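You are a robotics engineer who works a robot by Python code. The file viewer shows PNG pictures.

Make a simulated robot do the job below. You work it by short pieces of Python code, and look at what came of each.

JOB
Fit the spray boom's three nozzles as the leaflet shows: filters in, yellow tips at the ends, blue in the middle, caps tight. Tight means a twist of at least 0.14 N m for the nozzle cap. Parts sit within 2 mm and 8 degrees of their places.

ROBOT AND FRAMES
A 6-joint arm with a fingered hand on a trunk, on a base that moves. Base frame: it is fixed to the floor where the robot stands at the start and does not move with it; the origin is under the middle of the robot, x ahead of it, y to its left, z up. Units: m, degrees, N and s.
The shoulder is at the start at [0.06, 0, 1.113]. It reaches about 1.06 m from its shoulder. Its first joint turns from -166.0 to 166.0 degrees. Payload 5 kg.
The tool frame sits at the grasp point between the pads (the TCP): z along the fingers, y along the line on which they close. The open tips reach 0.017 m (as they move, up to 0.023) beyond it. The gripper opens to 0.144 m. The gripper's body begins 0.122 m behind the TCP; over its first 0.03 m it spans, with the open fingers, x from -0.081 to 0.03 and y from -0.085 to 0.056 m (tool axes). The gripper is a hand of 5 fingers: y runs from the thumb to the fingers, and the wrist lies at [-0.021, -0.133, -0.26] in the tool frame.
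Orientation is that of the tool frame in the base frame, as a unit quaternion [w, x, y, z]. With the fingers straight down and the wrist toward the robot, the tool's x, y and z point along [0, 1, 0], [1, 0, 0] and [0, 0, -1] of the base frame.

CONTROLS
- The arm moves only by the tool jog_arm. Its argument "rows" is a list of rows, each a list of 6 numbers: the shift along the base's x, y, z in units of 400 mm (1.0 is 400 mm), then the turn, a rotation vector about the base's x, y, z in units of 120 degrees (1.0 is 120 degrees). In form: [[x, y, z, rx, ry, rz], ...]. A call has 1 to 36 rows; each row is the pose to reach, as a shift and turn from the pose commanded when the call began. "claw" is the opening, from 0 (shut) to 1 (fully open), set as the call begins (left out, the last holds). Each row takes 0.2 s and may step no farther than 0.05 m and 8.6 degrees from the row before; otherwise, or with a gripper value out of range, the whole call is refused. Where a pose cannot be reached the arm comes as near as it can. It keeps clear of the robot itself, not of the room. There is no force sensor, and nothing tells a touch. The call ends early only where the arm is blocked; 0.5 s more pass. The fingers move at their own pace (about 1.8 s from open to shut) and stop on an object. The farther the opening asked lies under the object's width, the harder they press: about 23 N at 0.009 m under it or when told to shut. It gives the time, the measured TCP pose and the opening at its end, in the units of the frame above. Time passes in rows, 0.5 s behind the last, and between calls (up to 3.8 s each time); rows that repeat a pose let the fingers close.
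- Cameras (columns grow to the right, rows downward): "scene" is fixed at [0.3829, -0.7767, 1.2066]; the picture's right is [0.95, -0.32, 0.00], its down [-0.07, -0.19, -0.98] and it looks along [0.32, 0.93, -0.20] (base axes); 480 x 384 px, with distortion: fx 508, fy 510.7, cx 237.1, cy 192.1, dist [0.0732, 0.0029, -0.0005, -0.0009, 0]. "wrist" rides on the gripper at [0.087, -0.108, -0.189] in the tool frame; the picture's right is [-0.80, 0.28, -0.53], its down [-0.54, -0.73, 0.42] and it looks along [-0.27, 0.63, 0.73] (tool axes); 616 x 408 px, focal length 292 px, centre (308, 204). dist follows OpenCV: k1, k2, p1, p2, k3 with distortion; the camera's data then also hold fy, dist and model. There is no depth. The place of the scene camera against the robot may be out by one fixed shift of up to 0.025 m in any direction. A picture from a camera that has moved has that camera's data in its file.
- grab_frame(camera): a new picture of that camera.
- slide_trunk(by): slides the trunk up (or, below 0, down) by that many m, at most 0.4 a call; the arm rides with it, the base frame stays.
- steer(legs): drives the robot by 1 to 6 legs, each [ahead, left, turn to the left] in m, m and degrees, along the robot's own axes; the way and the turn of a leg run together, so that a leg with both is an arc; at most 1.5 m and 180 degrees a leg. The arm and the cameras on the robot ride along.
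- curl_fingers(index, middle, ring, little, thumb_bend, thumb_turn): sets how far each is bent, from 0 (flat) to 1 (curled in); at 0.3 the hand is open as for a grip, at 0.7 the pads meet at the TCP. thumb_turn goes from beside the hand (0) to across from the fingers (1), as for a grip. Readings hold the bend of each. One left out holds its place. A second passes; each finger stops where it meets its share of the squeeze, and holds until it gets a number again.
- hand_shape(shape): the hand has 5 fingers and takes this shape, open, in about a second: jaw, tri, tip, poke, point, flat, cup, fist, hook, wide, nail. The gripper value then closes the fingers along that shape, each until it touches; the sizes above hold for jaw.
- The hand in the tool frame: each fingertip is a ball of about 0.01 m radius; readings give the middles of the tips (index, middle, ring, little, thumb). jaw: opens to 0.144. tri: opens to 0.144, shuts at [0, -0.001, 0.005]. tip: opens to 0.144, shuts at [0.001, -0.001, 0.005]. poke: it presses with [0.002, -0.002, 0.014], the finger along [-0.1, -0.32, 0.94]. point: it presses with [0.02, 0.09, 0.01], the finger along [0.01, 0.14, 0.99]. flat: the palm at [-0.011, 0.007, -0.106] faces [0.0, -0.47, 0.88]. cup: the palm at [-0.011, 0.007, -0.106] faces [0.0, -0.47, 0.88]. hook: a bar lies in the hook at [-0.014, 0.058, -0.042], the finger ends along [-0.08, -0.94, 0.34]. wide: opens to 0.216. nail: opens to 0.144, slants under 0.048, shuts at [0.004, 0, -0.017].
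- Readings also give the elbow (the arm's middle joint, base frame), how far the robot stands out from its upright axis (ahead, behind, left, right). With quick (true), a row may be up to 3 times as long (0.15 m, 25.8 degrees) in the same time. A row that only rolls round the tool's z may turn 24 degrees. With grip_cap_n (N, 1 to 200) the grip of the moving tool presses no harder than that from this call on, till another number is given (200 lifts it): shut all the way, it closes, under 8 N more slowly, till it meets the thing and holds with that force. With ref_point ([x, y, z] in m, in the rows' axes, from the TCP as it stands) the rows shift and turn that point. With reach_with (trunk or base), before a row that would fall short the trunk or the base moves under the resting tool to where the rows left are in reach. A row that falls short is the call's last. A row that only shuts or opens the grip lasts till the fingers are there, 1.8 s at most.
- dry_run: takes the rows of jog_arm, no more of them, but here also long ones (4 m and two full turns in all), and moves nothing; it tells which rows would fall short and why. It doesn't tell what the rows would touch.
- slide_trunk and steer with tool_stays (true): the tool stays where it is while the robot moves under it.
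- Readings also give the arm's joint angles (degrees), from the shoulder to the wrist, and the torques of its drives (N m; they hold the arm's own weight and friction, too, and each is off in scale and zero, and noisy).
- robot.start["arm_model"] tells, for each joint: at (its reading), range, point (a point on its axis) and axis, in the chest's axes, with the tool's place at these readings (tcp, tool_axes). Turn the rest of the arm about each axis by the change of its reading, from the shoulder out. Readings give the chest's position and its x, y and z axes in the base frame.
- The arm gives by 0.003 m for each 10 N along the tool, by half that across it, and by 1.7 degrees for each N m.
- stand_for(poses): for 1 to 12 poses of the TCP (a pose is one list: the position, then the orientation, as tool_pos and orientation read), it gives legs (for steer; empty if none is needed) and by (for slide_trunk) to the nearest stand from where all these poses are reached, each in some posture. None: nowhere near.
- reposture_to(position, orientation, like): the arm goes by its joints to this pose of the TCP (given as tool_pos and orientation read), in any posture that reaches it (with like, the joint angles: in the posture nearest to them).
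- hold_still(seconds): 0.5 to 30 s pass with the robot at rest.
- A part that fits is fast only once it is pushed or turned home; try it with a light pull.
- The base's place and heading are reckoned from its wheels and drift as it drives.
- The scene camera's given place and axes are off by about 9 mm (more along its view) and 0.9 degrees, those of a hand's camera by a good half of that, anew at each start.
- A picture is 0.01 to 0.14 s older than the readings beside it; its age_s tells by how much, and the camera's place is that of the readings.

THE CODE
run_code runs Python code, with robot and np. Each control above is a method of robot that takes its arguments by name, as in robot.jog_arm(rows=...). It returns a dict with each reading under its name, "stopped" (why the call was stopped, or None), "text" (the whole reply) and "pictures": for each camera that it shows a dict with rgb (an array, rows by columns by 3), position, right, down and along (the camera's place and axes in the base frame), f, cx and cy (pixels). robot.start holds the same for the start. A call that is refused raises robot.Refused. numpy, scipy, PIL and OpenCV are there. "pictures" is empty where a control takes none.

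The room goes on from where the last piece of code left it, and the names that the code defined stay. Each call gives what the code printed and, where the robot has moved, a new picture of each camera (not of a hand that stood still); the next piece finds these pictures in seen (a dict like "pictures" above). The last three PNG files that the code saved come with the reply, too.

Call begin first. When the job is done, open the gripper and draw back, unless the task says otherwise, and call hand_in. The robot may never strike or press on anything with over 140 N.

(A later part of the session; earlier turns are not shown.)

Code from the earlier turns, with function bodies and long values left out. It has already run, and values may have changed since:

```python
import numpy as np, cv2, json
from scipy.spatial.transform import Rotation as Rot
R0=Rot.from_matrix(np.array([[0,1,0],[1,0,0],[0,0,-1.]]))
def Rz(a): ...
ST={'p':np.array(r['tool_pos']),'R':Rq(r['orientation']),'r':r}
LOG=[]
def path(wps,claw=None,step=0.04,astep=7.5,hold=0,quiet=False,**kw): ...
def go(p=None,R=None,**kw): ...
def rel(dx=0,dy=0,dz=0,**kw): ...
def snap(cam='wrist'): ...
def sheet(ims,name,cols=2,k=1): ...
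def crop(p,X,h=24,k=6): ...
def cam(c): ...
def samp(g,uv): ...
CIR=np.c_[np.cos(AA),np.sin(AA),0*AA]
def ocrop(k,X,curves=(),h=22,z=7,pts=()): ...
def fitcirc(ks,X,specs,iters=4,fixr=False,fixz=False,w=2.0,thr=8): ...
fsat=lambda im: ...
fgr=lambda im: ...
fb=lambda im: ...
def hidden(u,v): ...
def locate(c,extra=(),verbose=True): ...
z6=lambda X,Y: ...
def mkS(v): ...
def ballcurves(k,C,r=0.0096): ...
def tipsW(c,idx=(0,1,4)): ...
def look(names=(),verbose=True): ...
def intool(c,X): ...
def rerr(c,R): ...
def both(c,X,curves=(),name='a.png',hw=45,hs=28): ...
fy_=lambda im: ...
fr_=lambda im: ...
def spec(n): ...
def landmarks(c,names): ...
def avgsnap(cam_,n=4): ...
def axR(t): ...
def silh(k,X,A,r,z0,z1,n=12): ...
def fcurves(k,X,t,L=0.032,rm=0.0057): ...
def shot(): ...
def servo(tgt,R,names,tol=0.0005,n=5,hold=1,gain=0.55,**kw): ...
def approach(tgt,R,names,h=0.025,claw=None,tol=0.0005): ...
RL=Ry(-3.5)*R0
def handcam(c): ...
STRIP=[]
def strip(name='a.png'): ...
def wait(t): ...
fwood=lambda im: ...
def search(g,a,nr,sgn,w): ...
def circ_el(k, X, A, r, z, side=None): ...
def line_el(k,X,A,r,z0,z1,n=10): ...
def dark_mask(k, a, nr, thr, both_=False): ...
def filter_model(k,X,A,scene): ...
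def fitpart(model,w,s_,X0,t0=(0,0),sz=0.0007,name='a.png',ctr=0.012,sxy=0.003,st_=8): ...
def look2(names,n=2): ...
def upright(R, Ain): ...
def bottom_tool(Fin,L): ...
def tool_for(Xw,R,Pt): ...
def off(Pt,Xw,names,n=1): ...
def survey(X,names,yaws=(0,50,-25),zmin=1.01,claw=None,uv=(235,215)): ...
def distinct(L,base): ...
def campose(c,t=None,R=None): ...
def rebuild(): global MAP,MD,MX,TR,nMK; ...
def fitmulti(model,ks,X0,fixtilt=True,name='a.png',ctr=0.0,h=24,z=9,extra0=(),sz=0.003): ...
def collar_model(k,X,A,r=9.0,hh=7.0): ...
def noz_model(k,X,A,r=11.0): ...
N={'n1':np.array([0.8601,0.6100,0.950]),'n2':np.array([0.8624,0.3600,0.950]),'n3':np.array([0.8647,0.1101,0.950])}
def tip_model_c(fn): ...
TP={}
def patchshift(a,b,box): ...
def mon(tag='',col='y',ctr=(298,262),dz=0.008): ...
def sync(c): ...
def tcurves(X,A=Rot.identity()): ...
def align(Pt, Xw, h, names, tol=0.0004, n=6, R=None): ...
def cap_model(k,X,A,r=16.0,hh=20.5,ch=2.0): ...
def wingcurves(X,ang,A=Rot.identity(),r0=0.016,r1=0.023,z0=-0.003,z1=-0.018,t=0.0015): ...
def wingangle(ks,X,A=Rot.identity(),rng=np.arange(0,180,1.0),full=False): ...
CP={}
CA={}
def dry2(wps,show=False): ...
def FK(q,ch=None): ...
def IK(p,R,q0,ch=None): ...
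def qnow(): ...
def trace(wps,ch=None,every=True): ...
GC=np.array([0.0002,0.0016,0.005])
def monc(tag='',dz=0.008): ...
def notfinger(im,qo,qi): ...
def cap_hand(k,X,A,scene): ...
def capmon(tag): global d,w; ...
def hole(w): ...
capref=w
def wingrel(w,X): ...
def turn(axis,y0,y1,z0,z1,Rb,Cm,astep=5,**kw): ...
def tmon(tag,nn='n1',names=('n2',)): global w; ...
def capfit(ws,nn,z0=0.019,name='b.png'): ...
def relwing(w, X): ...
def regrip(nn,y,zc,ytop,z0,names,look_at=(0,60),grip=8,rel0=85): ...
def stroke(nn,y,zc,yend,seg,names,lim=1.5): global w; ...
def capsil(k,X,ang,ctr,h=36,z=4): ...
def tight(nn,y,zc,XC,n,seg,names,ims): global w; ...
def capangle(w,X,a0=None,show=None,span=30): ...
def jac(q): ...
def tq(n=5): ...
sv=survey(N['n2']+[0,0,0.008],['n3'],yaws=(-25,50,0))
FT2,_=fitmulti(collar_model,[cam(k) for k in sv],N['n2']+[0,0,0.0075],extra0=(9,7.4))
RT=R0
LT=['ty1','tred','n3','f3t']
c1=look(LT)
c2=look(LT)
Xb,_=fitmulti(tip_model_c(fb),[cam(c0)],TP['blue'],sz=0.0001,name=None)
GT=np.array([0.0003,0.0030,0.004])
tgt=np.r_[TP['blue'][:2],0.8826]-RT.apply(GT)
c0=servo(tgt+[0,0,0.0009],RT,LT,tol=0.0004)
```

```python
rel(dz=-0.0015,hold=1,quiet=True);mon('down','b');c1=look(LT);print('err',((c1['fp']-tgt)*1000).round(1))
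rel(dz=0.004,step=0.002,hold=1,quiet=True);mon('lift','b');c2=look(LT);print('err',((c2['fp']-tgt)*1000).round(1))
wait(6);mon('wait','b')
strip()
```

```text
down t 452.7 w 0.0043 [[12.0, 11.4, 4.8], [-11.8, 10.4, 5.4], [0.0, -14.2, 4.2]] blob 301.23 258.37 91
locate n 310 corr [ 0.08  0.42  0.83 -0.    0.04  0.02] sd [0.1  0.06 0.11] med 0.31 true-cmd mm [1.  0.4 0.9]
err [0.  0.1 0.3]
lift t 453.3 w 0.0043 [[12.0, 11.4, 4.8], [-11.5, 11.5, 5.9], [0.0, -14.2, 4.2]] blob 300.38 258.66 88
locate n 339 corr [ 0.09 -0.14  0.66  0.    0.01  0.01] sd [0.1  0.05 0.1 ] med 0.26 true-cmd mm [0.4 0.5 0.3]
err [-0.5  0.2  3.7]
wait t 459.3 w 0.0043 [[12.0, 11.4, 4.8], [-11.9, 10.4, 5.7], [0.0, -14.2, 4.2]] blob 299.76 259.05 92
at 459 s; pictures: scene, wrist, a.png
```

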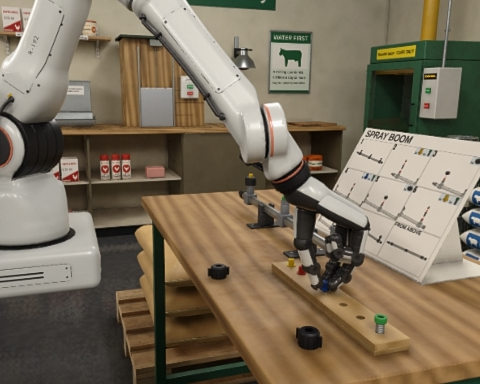

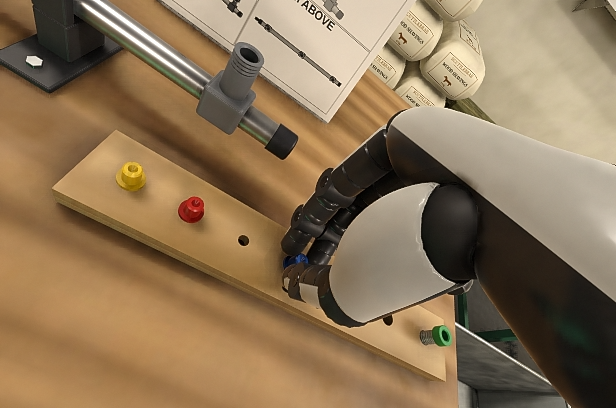

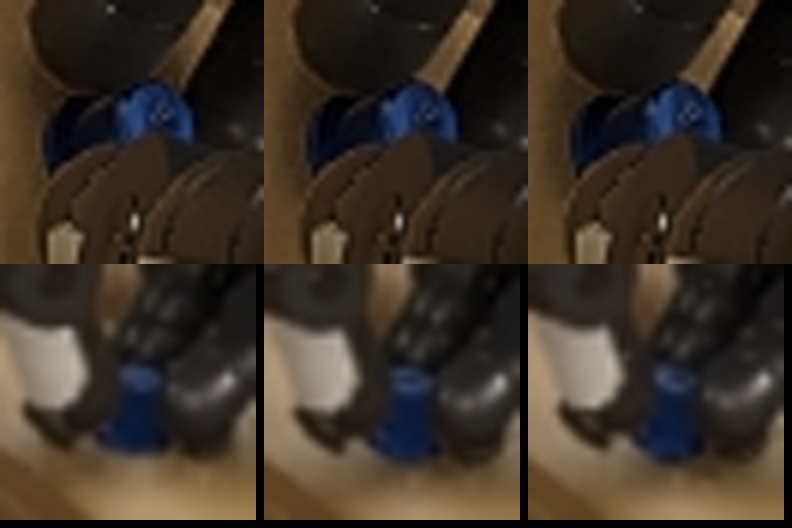

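```python
rel(dz=0.012,step=0.003,quiet=True);mon('l16','b')
path([(ST['p']+[0,0,0.02],R0),([0.735,-0.03,0.92],R0)],step=0.008,hold=1,quiet=True);mon('show','b')
wa=look2(LT);sa=avgsnap('scene',5)
def tip_hand(fn):
    def okw(im,qo,qi): return (samp(im[...,0],qo)>70)&(samp(im[...,0]-im[...,2],qo)>28)
    def m(k,X,A,scene):
        if scene:
            return [circ_el(k,X,A,0.0037,-0.005,-1)+(fn,-1,10,'wood'),circ_el(k,X,A,0.009,0.0002,-1)+(fn,-1,10,'wood')]
        return [circ_el(k,X,A,0.009,0.0002,-1)+(fn,-1,10,'wood'),circ_el(k,X,A,0.0058,0.0143,1)+(fn,-1,10,'wood')]
    return m
T2=np.array([0.0003,0.0017,0.0189])
X_,A_=fitpart(tip_hand(fb),wa,sa,wa['fp']+wa['fR'].apply(T2),sz=0.0003,ctr=-0.005,sxy=0.001,st_=3)
Xw=wa['fp']+wa['fR'].apply(T2)
sheet([ocrop(k,Xw+[0,0,.005],cu,h,int(500/h/2)) for k,h in ((cam(wa),18),(cam(sa),14)) for cu in (tcurves(Xw),)],'b.png',2);strip('c.png')
```

```text
l16 t 460.4 w 0.0043 [[12.0, 11.4, 4.8], [-11.9, 10.4, 5.7], [0.0, -14.2, 4.2]] blob 297.88 259.49 103
show t 462.8 w 0.0043 [[12.0, 11.4, 4.8], [-11.9, 10.4, 5.7], [0.0, -14.2, 4.2]] blob 297.86 259.49 101
locate n 338 corr [ 1.08 -0.    0.31  0.01  0.    0.01] sd [0.16 0.07 0.14] med 0.26 true-cmd mm [0.8 0.3 0.9]
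fit top in tool [ 1.49  1.76 18.59] tilt [ 1.6 -1.4] sd [0.3  0.23 0.21 2.34 1.69] n [[12, 5], [24, 15]]
at 463 s; pictures: scene, wrist, a.png, b.png, c.png
```

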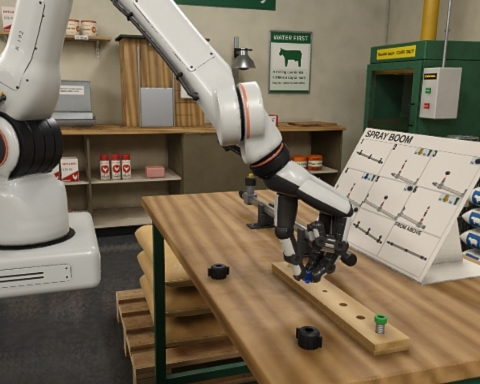

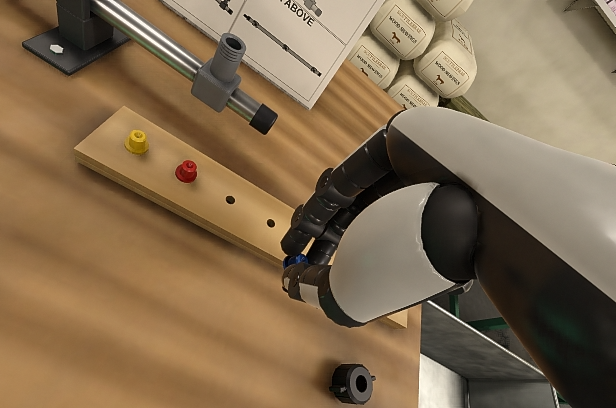

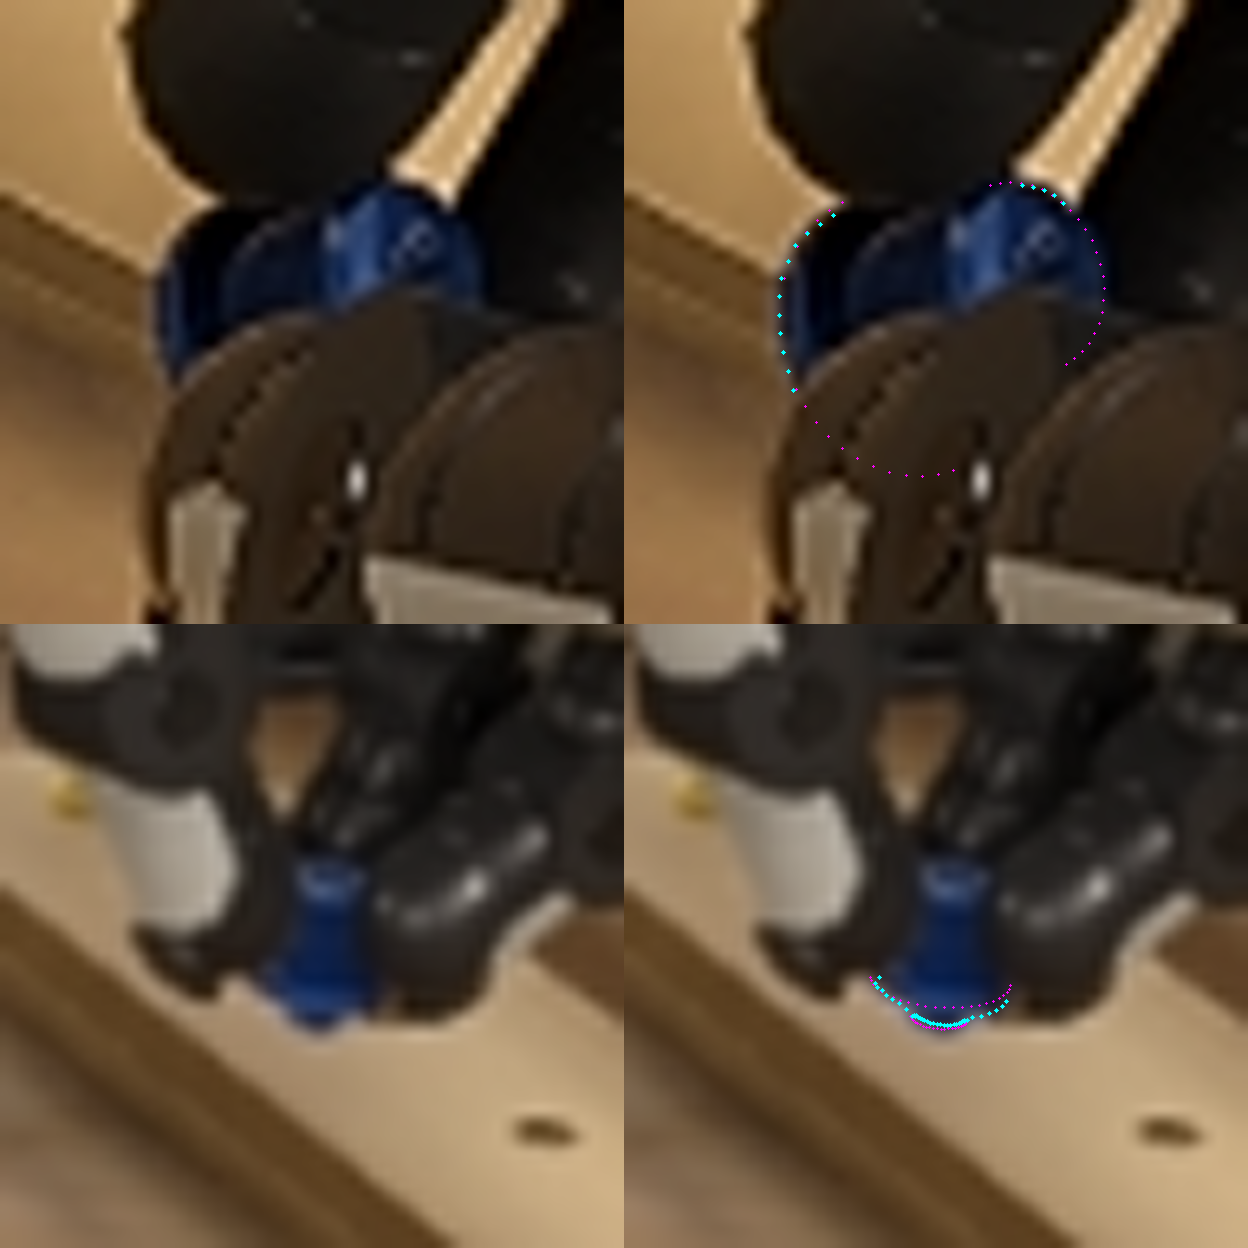

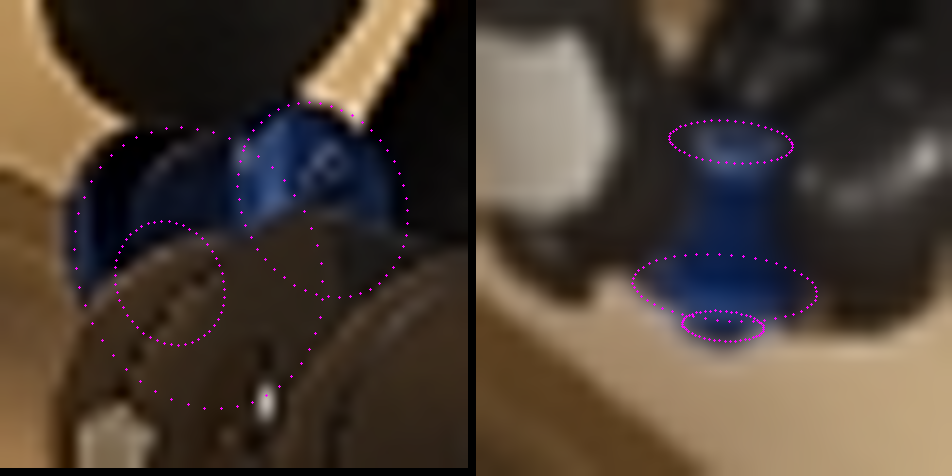

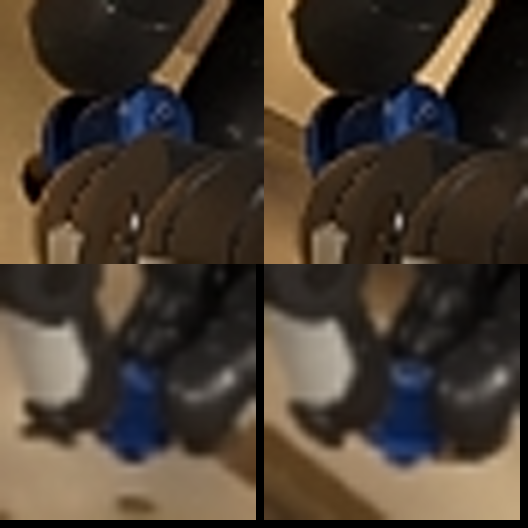

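```python
T2=np.array([0.0013,0.0020,0.0187]);AX=np.r_[N['n2'][:2]+[0.0002,0.0003],0.9577]
path([([0.745,-0.02,1.0],R0),([0.80,0.2,1.0],R0),([0.83,0.36,1.0],R0)],step=0.015,quiet=True);mon('there','b')
go(tool_for(AX+[0,0,0.018],R0,T2),R0,step=0.01,hold=1,quiet=True)
w=look(['n3']);go(R=Rot.from_rotvec(-np.radians(rerr(w,R0)))*ST['R'],quiet=True)
w,d=align(T2,AX,0.009,['n3']);mon('above','b')
Xw=w['fp']+w['fR'].apply(T2)
both(w,FT2+[0,0,0.005],[FT2+CIR*0.009,FT2+CIR*0.009-[0,0,0.0075]]+tcurves(Xw)[:2],hw=29,hs=16);strip('b.png')
```

```text
there t 470.6 w 0.0043 [[12.0, 11.4, 4.8], [-11.9, 10.4, 5.7], [0.0, -14.2, 4.2]] blob 294.73 260.19 162
locate n 215 corr [-0.15 -0.54  0.02 -0.   -0.04  0.1 ] sd [0.12 0.07 0.07] med 0.3 true-cmd mm [ 0.4  0.6 -0.4]
  off [0.1 0.4 8.5]
  off [ 0.1 -0.1  1.2]
  off [-0.  -0.1  0.3]
above t 473.5 w 0.0043 [[12.0, 11.4, 4.8], [-11.9, 10.4, 5.7], [0.0, -14.2, 4.2]] blob 294.57 260.16 169
at 474 s; pictures: scene, wrist, a.png, b.png
```

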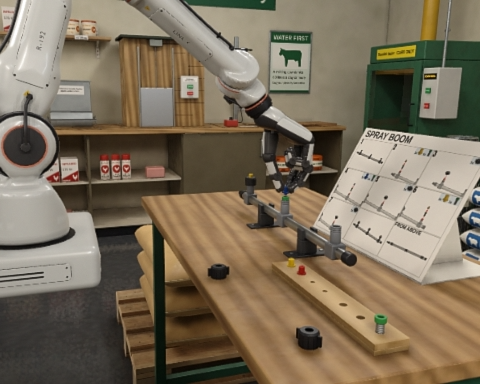

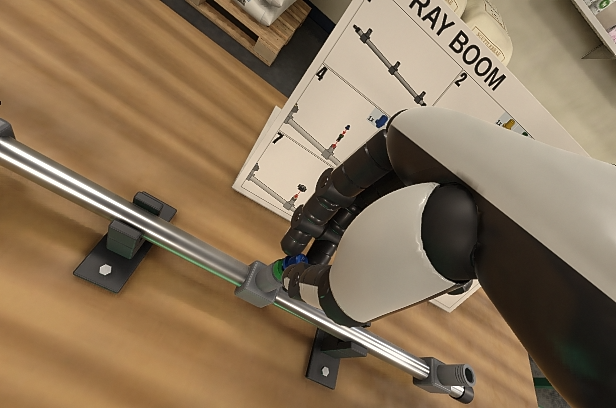

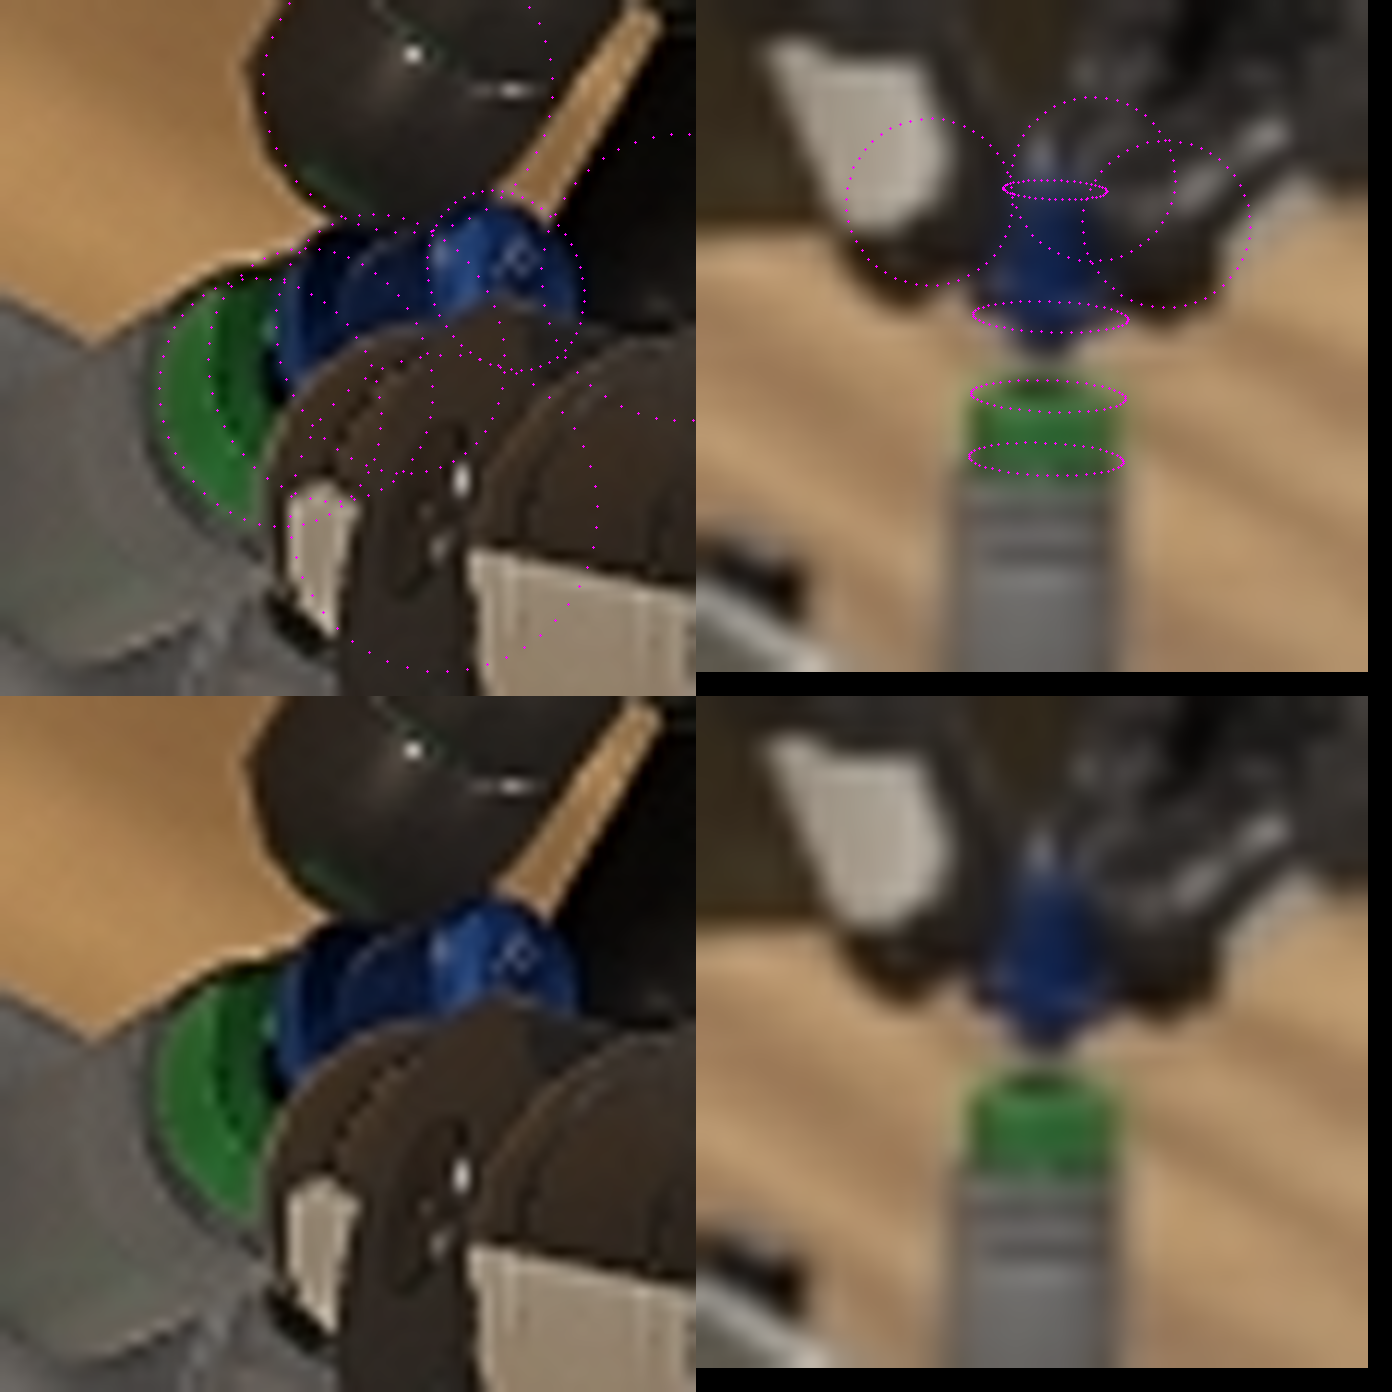

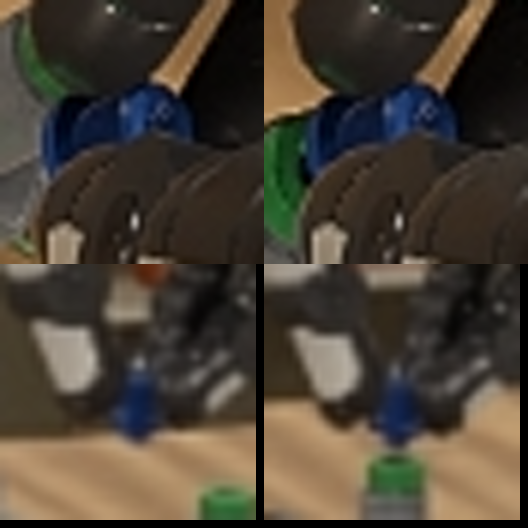

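```python
w0=mon('start','b')
for i in range(5):
    go(ST['p']-[d[0]*0.5,d[1]*0.5,0.002 if i<4 else 0.0012],quiet=True)
    w,d=off(T2,AX,['n3']);w1=mon(str(i),'b');print('   shift',patchshift(w0,w1,(294,251,308,260)))
strip()
```

```text
start t 473.5 w 0.0043 [[12.0, 11.4, 4.8], [-11.9, 10.4, 5.7], [0.0, -14.2, 4.2]] blob 294.59 260.23 166
  off [0.3 0.9 8. ]
0 t 474.2 w 0.0043 [[12.0, 11.4, 4.8], [-11.9, 10.4, 5.7], [0.0, -14.2, 4.2]] blob 294.81 260.2 168
   shift [-0.02  0.01]
  off [0.1 0.3 6.4]
1 t 474.7 w 0.0043 [[12.0, 11.4, 4.8], [-11.9, 10.4, 5.7], [0.0, -14.2, 4.2]] blob 294.87 260.12 170
   shift [-0.01  0.01]
  off [ 0.5 -0.   4. ]
2 t 475.4 w 0.0043 [[12.0, 11.4, 4.8], [-11.9, 10.4, 5.7], [0.0, -14.2, 4.2]] blob 294.89 260.12 164
   shift [-0.02  0.  ]
  off [-0.3  0.1  1.8]
3 t 476.0 w 0.0043 [[12.0, 11.4, 4.8], [-11.9, 10.4, 5.7], [0.0, -14.2, 4.2]] blob 294.74 260.18 169
   shift [-0.01  0.03]
  off [ 0.  -1.   0.8]
4 t 476.4 w 0.0043 [[12.0, 11.4, 4.8], [-11.9, 10.4, 5.7], [0.0, -14.2, 4.2]] blob 294.75 260.07 173
   shift [ 0.02 -0.02]
at 476 s; pictures: scene, wrist, a.png
```

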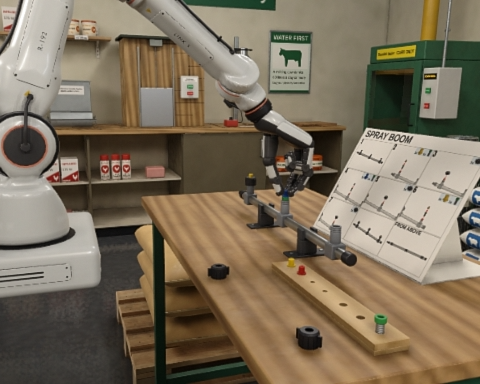

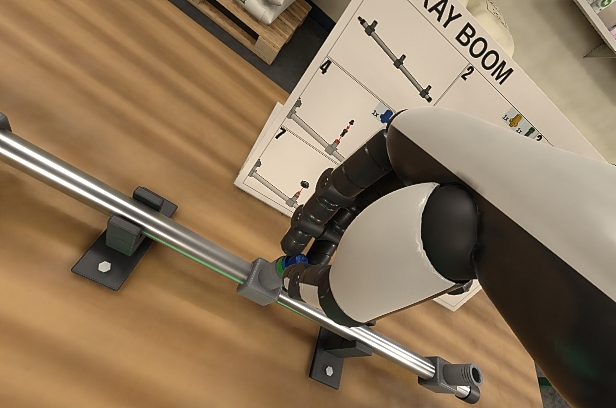

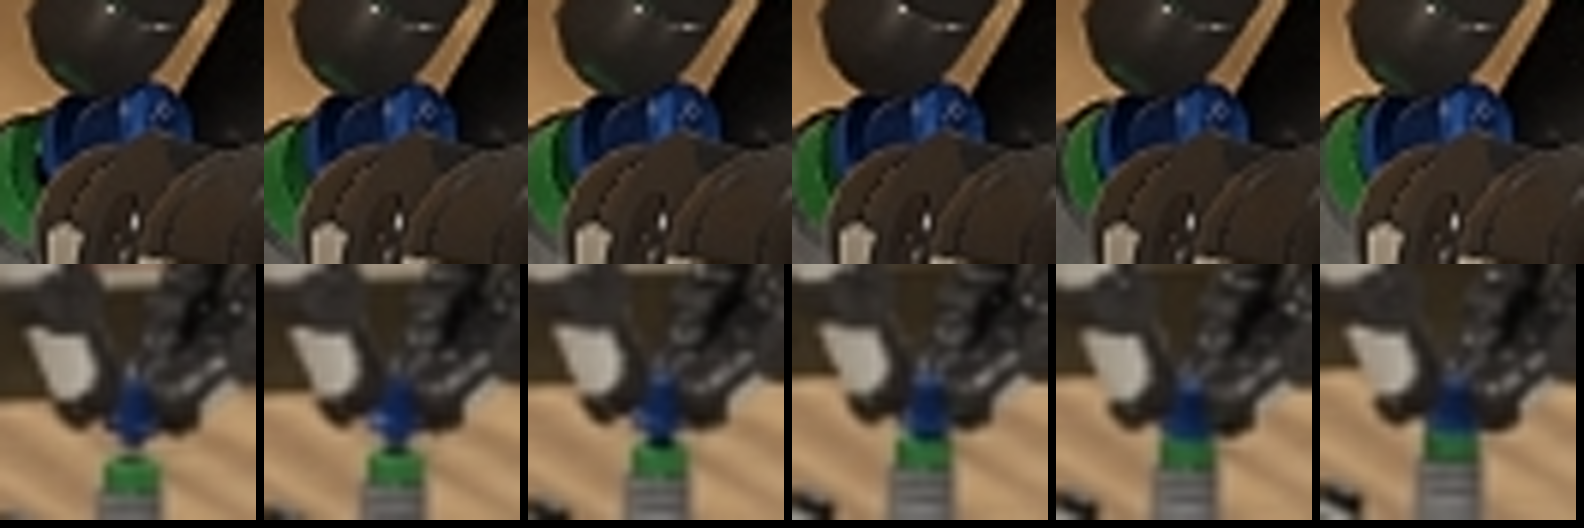

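```python
rel(dy=0.0005,dz=-0.0008,quiet=True);w,d=off(T2,AX,['n3'])
go(claw=0.2,hold=2,quiet=True)
rel(dz=0.045,step=0.012,quiet=True)
sv=survey(FT2+[0,0,0.005],['n3'],yaws=(-25,0,50),zmin=1.015)
Xt,ex=fitmulti(tip_model_c(fb),[cam(k) for k in sv],FT2,fixtilt=False,extra0=(5.7,14.5,8.9),ctr=-0.004,h=24,z=10);print((Xt-N['n2'])*1000);TIP2=Xt
RC=Rz(76)*RL
Xg=np.r_[CP['capB'][:2],0.8657];tgt=Xg-RC.apply(GC)
wps=[(np.array([0.72,0.2,1.03]),RC),(np.r_[tgt[:2],0.98],RC),(tgt+[0,0,0.04],RC)]
trace(wps+[(tgt,RC)]);print(dry2(wps+[(tgt,RC)]))
```

```text
off [ 0.1 -0.4  0.3]
locate n 194 corr [ 0.04 -0.23  0.04  0.05 -0.02  0.02] sd [0.1  0.13 0.17] med 0.15 true-cmd mm [0.4 0.6 0.2]
locate n 263 corr [ 0.67 -0.08  0.5   0.03  0.01  0.02] sd [0.1  0.06 0.09] med 0.19 true-cmd mm [0.8 0.1 1.1]
locate n 173 corr [-0.12 -0.21  0.21  0.05  0.02  0.06] sd [0.11 0.08 0.11] med 0.17 true-cmd mm [0.4 0.2 0.2]
multi [0.8621 0.36   0.9579] rest [-0.17  0.01  5.77 14.64  9.11] sd [0.16 0.09 0.25 0.6  1.02 0.14 0.4  0.06] n [59, 59, 58]
[-0.28640078  0.01801857  7.91175527]
[0.72 0.2  1.03] yaw 76 [  26.    9.  111.   15.   88. -145.] res 0.0 min j6 64 wrist [0.7  0.05 1.28]
[0.634 0.156 0.98 ] yaw 76 [  37.    6.  123.   14.   87. -157.] res 0.0 min j6 87 wrist [0.62 0.01 1.23]
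[0.634 0.156 0.911] yaw 76 [  37.   13.  126.   20.   77. -160.] res 0.0 min j6 77 wrist [0.62 0.01 1.16]
[0.634 0.156 0.871] yaw 76 [  37.   19.  126.   23.   72. -163.] res 0.0 min j6 72 wrist [0.62 0.01 1.12]
every row is in reach
at 484 s; pictures: scene, wrist, a.png
```

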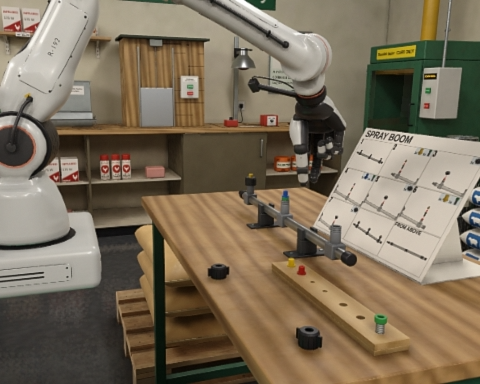

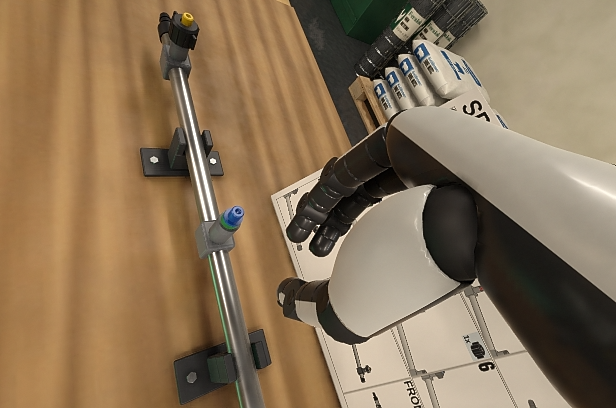

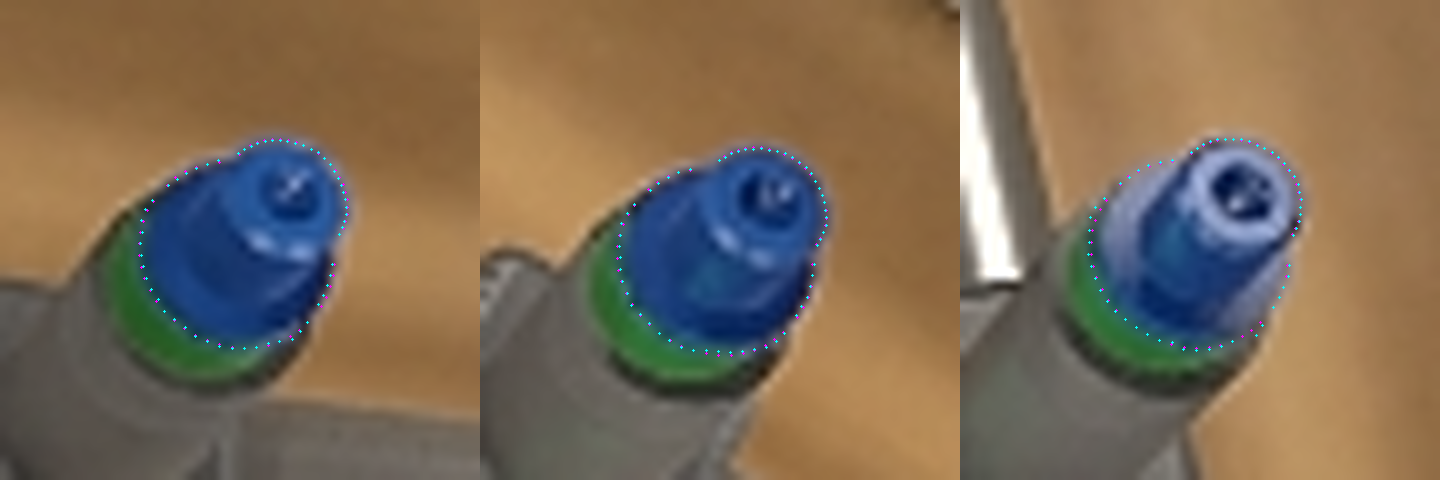

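```python
path(wps,claw=0.31,hold=1)
LC=['capB','n2']
c0=approach(tgt,RC,LC,h=0.02,tol=0.0008)
print((intool(c0,CP['capB'])*1000).round(1))
both(c0,Xg,[CP['capB']+CIR*0.00655]+wingcurves(CP['capB'],CA['capB'],r1=0.022),hw=58,hs=35)
```

```text
t 487.5 pos [0.6344, 0.1589, 0.9108] err mm [0.3 2.8 0.2] rot err [-0.21  0.46 -0.01] w 0.0429 stop None
  pre [0.2 0.1 5.4]
  err [-0.2 -0.4  0.2] [-0.18 -0.11  0.  ]
[ 0.1  2.4 -2. ]
at 490 s; pictures: scene, wrist, a.png
```

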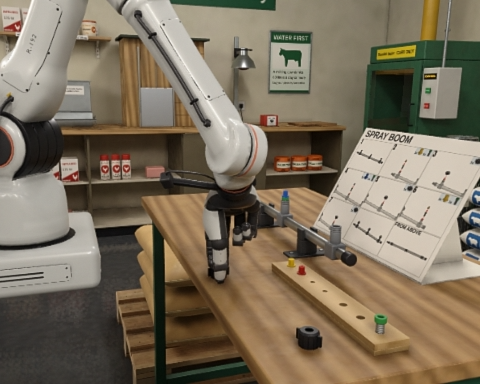

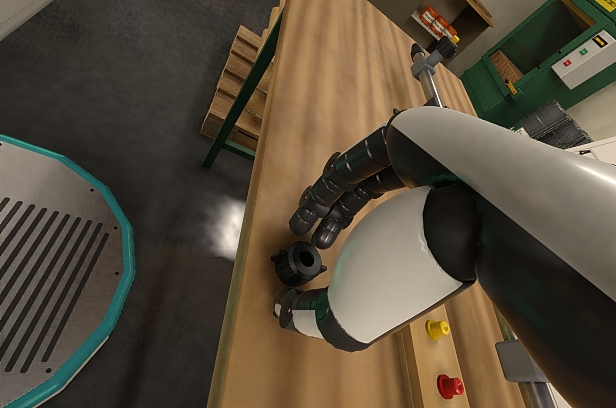

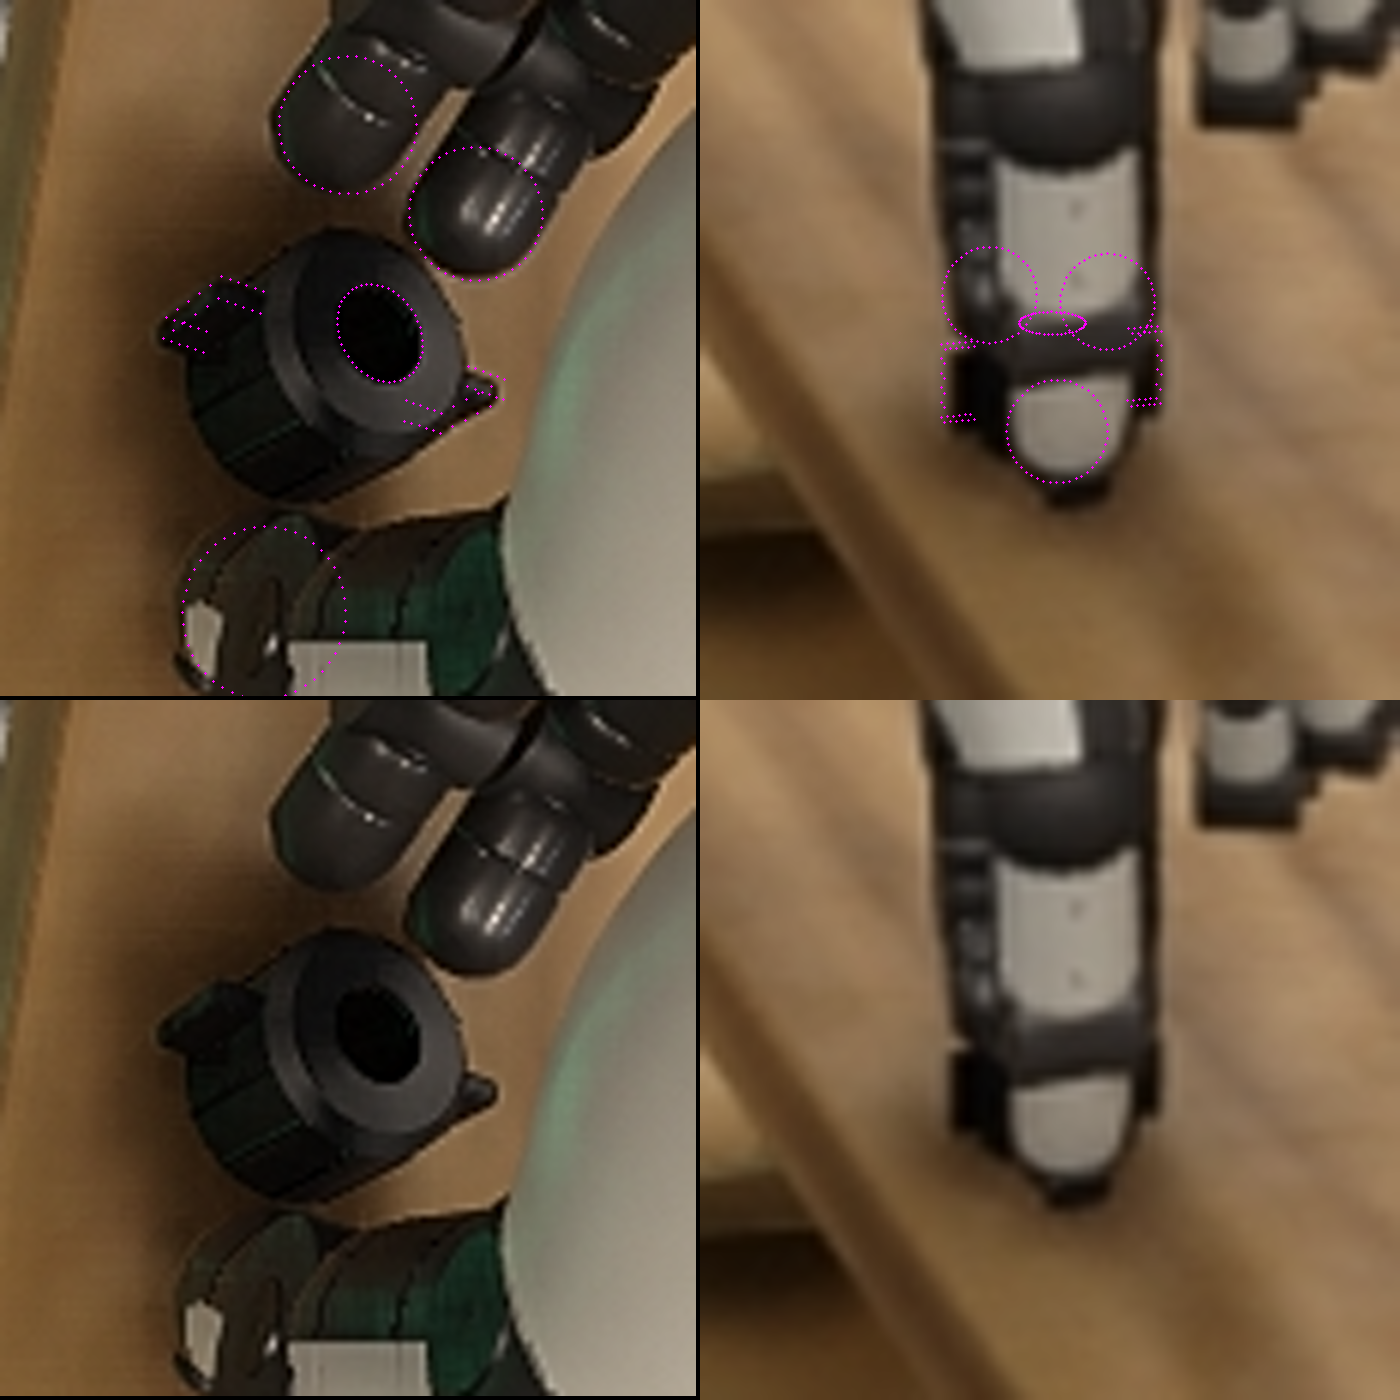

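```python
monc('open')
go(claw=0.0,grip_cap_n=4,hold=4,quiet=True);monc('closed');c1=c0
rel(dz=0.005,step=0.002,hold=1,quiet=True);monc('lift5')
Ct=intool(c0,CP['capB'])
rel(dz=0.03,step=0.008,quiet=True);monc('lift35')
path([([0.68,0.2,0.96],Rz(65)*RL),([0.74,0.28,1.015],Rz(50)*RL),([0.79,0.33,1.015],Rz(50)*RL)],step=0.015,hold=1,quiet=True);monc('near')
w=look2([]);
X_,A_=fitpart(cap_hand,w,None,w['fp']+w['fR'].apply(Ct),sz=0.0003,ctr=0.008)
Xo,Ao=fitpart(cap_hand,c0,None,CP['capB'],sz=0.0003,ctr=0.008,name=None);strip('b.png')
```

```text
open t 489.6 w 0.0429 [[11.9, 32.2, 4.3], [-12.1, 32.6, 6.2], [0.2, -34.3, 4.5]]
closed t 491.6 w 0.0221 [[11.6, 23.1, 5.2], [-11.7, 22.1, 5.8], [0.0, -21.6, 5.9]]
lift5 t 492.7 w 0.0221 [[11.6, 23.1, 5.2], [-11.7, 22.1, 5.8], [0.0, -21.6, 5.9]]
lift35 t 493.9 w 0.0221 [[12.5, 23.1, 5.1], [-11.7, 22.1, 5.8], [0.0, -21.6, 5.9]]
near t 498.5 w 0.0221 [[12.5, 23.1, 5.1], [-11.7, 22.1, 5.8], [0.0, -21.6, 5.9]]
locate n 149 corr [1.12 0.03 0.09 0.06 0.03 0.03] sd [0.15 0.11 0.13] med 0.16 true-cmd mm [1.5 0.6 0.3]
fit top in tool [ 0.97  3.7  -2.  ] tilt [1.6 0.6] sd [0.25 0.14 0.29 1.68 0.83] n [[44, 2, 9, 0]]
fit top in tool [ 0.3   2.14 -2.03] tilt [-0.4 -1.4] sd [0.21 0.19 0.3  0.88 0.76] n [[47, 10, 0, 6]]
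at 499 s; pictures: scene, wrist, a.png, b.png
```

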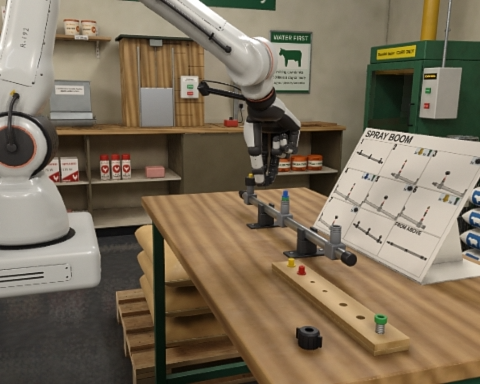

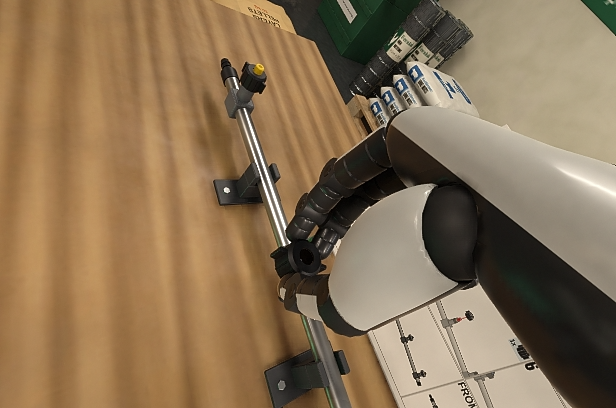

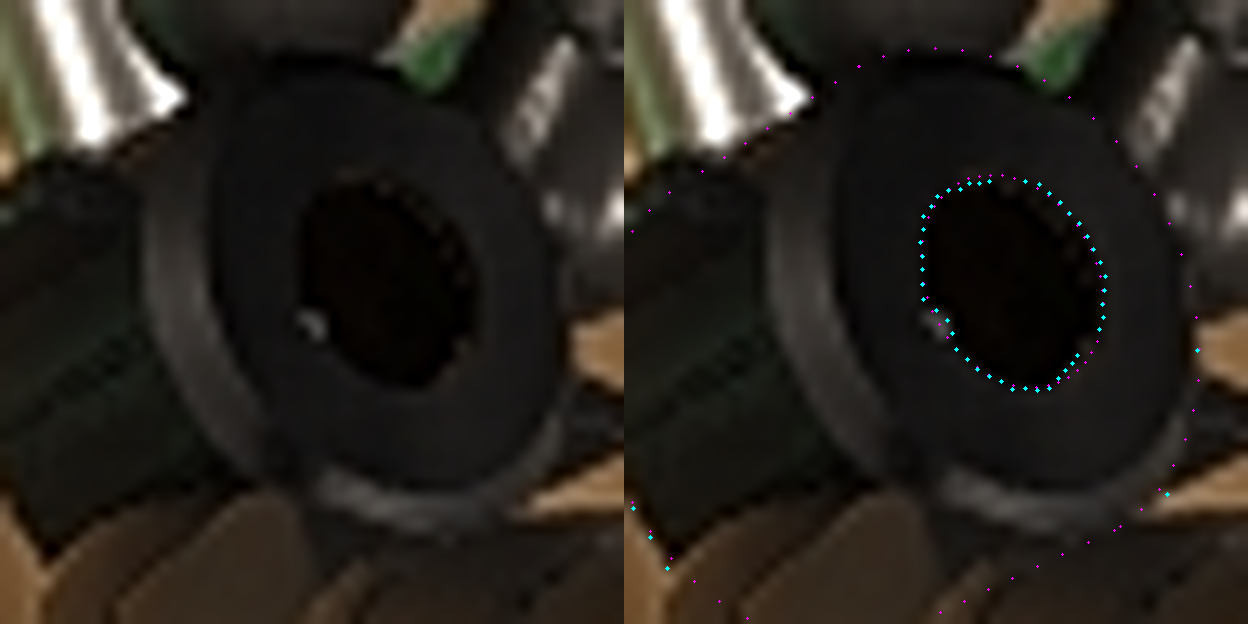

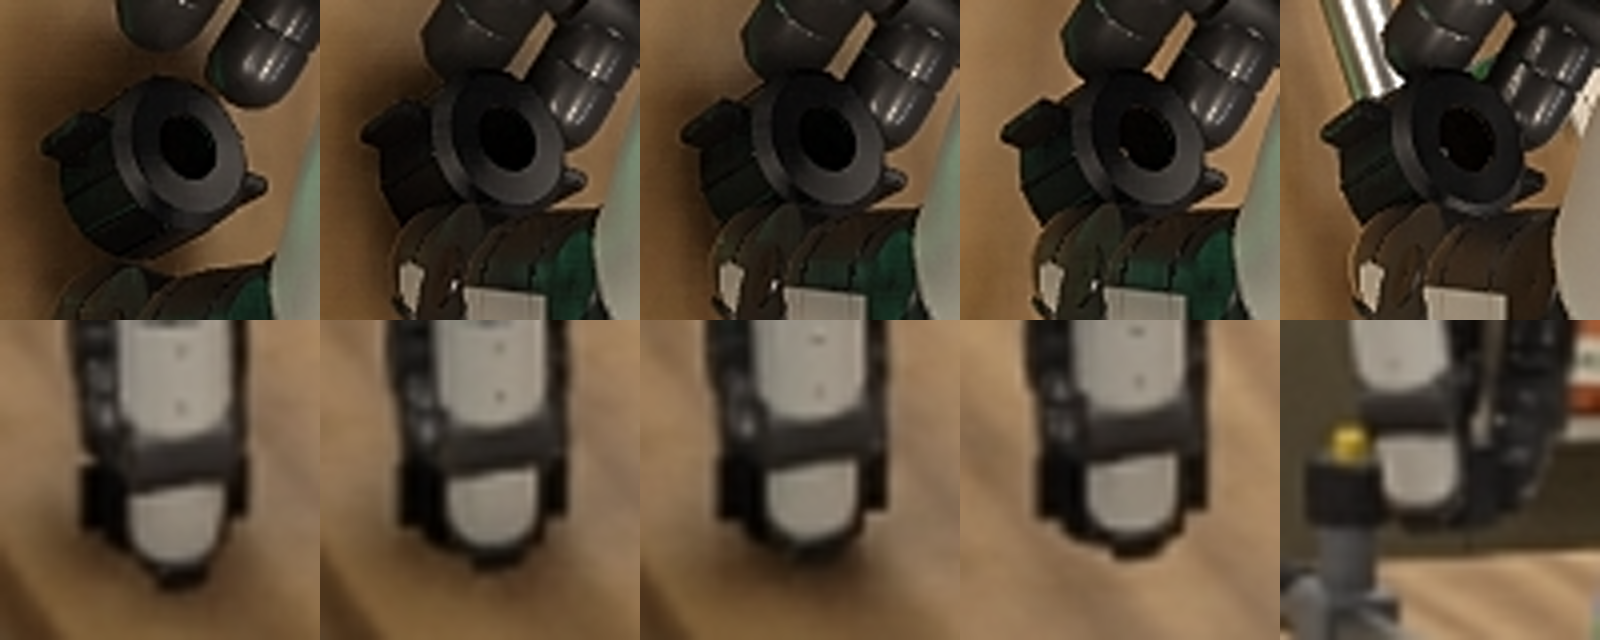

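```python
wl=[c for c in LOG if c['cam']=='wrist'][-4];wl['fp'],wl['fR']=wl['cp'],wl['cR'];print(wl['cp'])
X2,A2=fitpart(cap_hand,wl,None,wl['fp']+wl['fR'].apply(intool(w,X_)),sz=0.0003,ctr=0.008,name=None)
Ct=(intool(w,X_)+intool(wl,X2))/2
CAt=Rot.concatenate([w['fR'].inv()*A_*Rz(50),wl['fR'].inv()*A2*Rz(76),RL.inv(),RL.inv()]).mean()
Rb=upright(RL,CAt);print(Ct,np.degrees((Rb*RL.inv()).as_rotvec()))
RP=Rz(50)*Rb;Bc=Ct-CAt.apply([0,0,0.0229]);Cm=Ct+CAt.apply([0,0,-0.008])
def capmon(tag,nn,names):
    global w,d
    w=look(names,False);d=w['fp']+w['fR'].apply(Bc)-AX;s_=snap('scene');h_=patchshift(capref,w,(284,243,300,276))
    print(tag,'bottom-axis',(d*1000).round(1),'true-cmd',((w['fp']-ST['p'])*1000).round(1),'shift',h_,'w',ST['r']['grip_width'],ST['r']['joint torques'])
    STRIP.append((crop(w,(296,264),36,4),crop(cam(s_),N[nn]+[0,0,0.012],18,8)));return h_
AX=N['n2']+[-0.0001,0,0]
go(tool_for(AX+[0,0,0.040],RP,Bc),RP,step=0.012,hold=1,quiet=True)
w=look([]);go(R=Rot.from_rotvec(-np.radians(rerr(w,RP)))*ST['R'],quiet=True)
w,d=align(Bc,AX,0.0265,[]);capref=w
capmon('hover','n2',[])
for dz in (0.008,0.008,0.004):
    go(ST['p']-[d[0]*0.5,d[1]*0.5,dz],step=0.003,quiet=True);capmon(dz,'n2',[])
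strip()
```

```text
[0.63345832 0.15465679 0.90684804]
fit top in tool [ 0.95  3.66 -2.09] tilt [0.6 0.9] sd [0.21 0.19 0.29 0.91 0.79] n [[44, 4, 9, 4]]
[ 0.00095623  0.00367674 -0.00204221] [-0.63229892  0.40031815  0.        ]
locate n 97 corr [ 0.88  0.16 -0.3   0.03  0.   -0.01] sd [0.16 0.17 0.25] med 0.19 true-cmd mm [ 1.8  0.4 -0.8]
  off [ 1.3  0.2 12.6]
  off [-0.5 -0.1  1.7]
  off [-0.5  0.   1.9]
  off [ 0.7  0.6 -0.4]
  off [ 0.2 -0.5  1.1]
  off [-0.9  0.3 -0.5]
  off [-0.5  0.1 -0.7]
hover bottom-axis [-0.6  0.2 25.8] true-cmd [-0.4  0.4 -0.3] shift [-0.    0.03] w 0.0221 [-0.21, -24.18, 0.77, -12.04, 1.24, 0.3, 0.08]
0.008 bottom-axis [ 0.4  0.6 17.5] true-cmd [ 0.3  0.9 -0.6] shift [0.02 0.05] w 0.0221 [0.06, -24.75, 0.73, -11.63, 1.33, 0.35, 0.06]
0.008 bottom-axis [ 0.5  0.3 10.2] true-cmd [0.6 0.9 0.1] shift [0.02 0.03] w 0.0221 [-0.52, -24.32, 0.75, -11.56, 1.21, 0.36, 0.05]
0.004 bottom-axis [0.2 0.4 6.5] true-cmd [0.5 1.1 0.4] shift [0.01 0.06] w 0.0221 [-0.25, -23.69, 0.77, -11.46, 1.28, 0.34, 0.07]
at 507 s; pictures: scene, wrist, a.png
```

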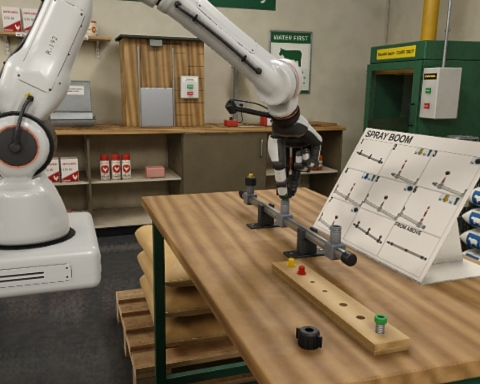

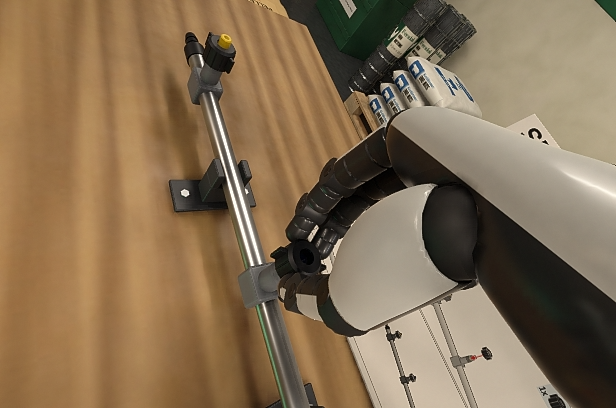

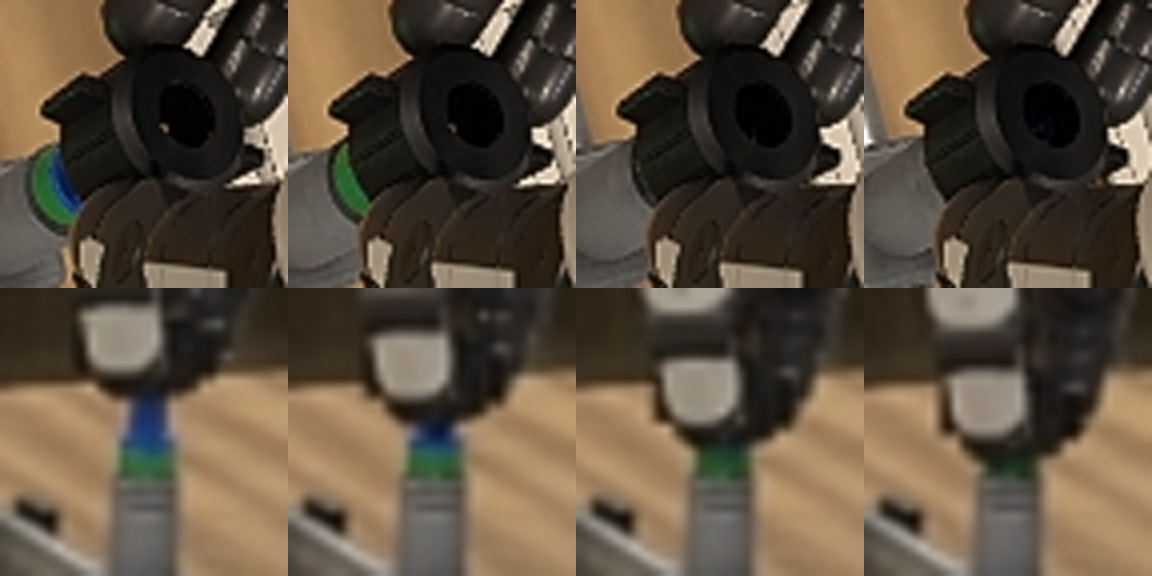

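```python
for i in range(7):
    go(ST['p']-[d[0]*0.5,d[1]*0.5,0.002],step=0.003,quiet=True);h_=capmon(i,'n2',[])
    if (w['fp']-ST['p'])[2]>0.0015 or h_ is None or np.abs(h_).max()>0.8: break
strip()
```

```text
0 bottom-axis [ 0.9 -0.2  3.9] true-cmd [ 1.4  0.8 -0.2] shift [0.   0.05] w 0.0221 [0.17, -24.63, 0.68, -11.41, 1.27, 0.38, 0.02]
1 bottom-axis [-0.5 -0.3  1.8] true-cmd [ 0.4  0.5 -0.3] shift [0.37 1.06] w 0.0213 [0.39, -24.98, 0.9, -11.42, 1.12, 0.47, 0.02]
at 508 s; pictures: scene, wrist, a.png
```

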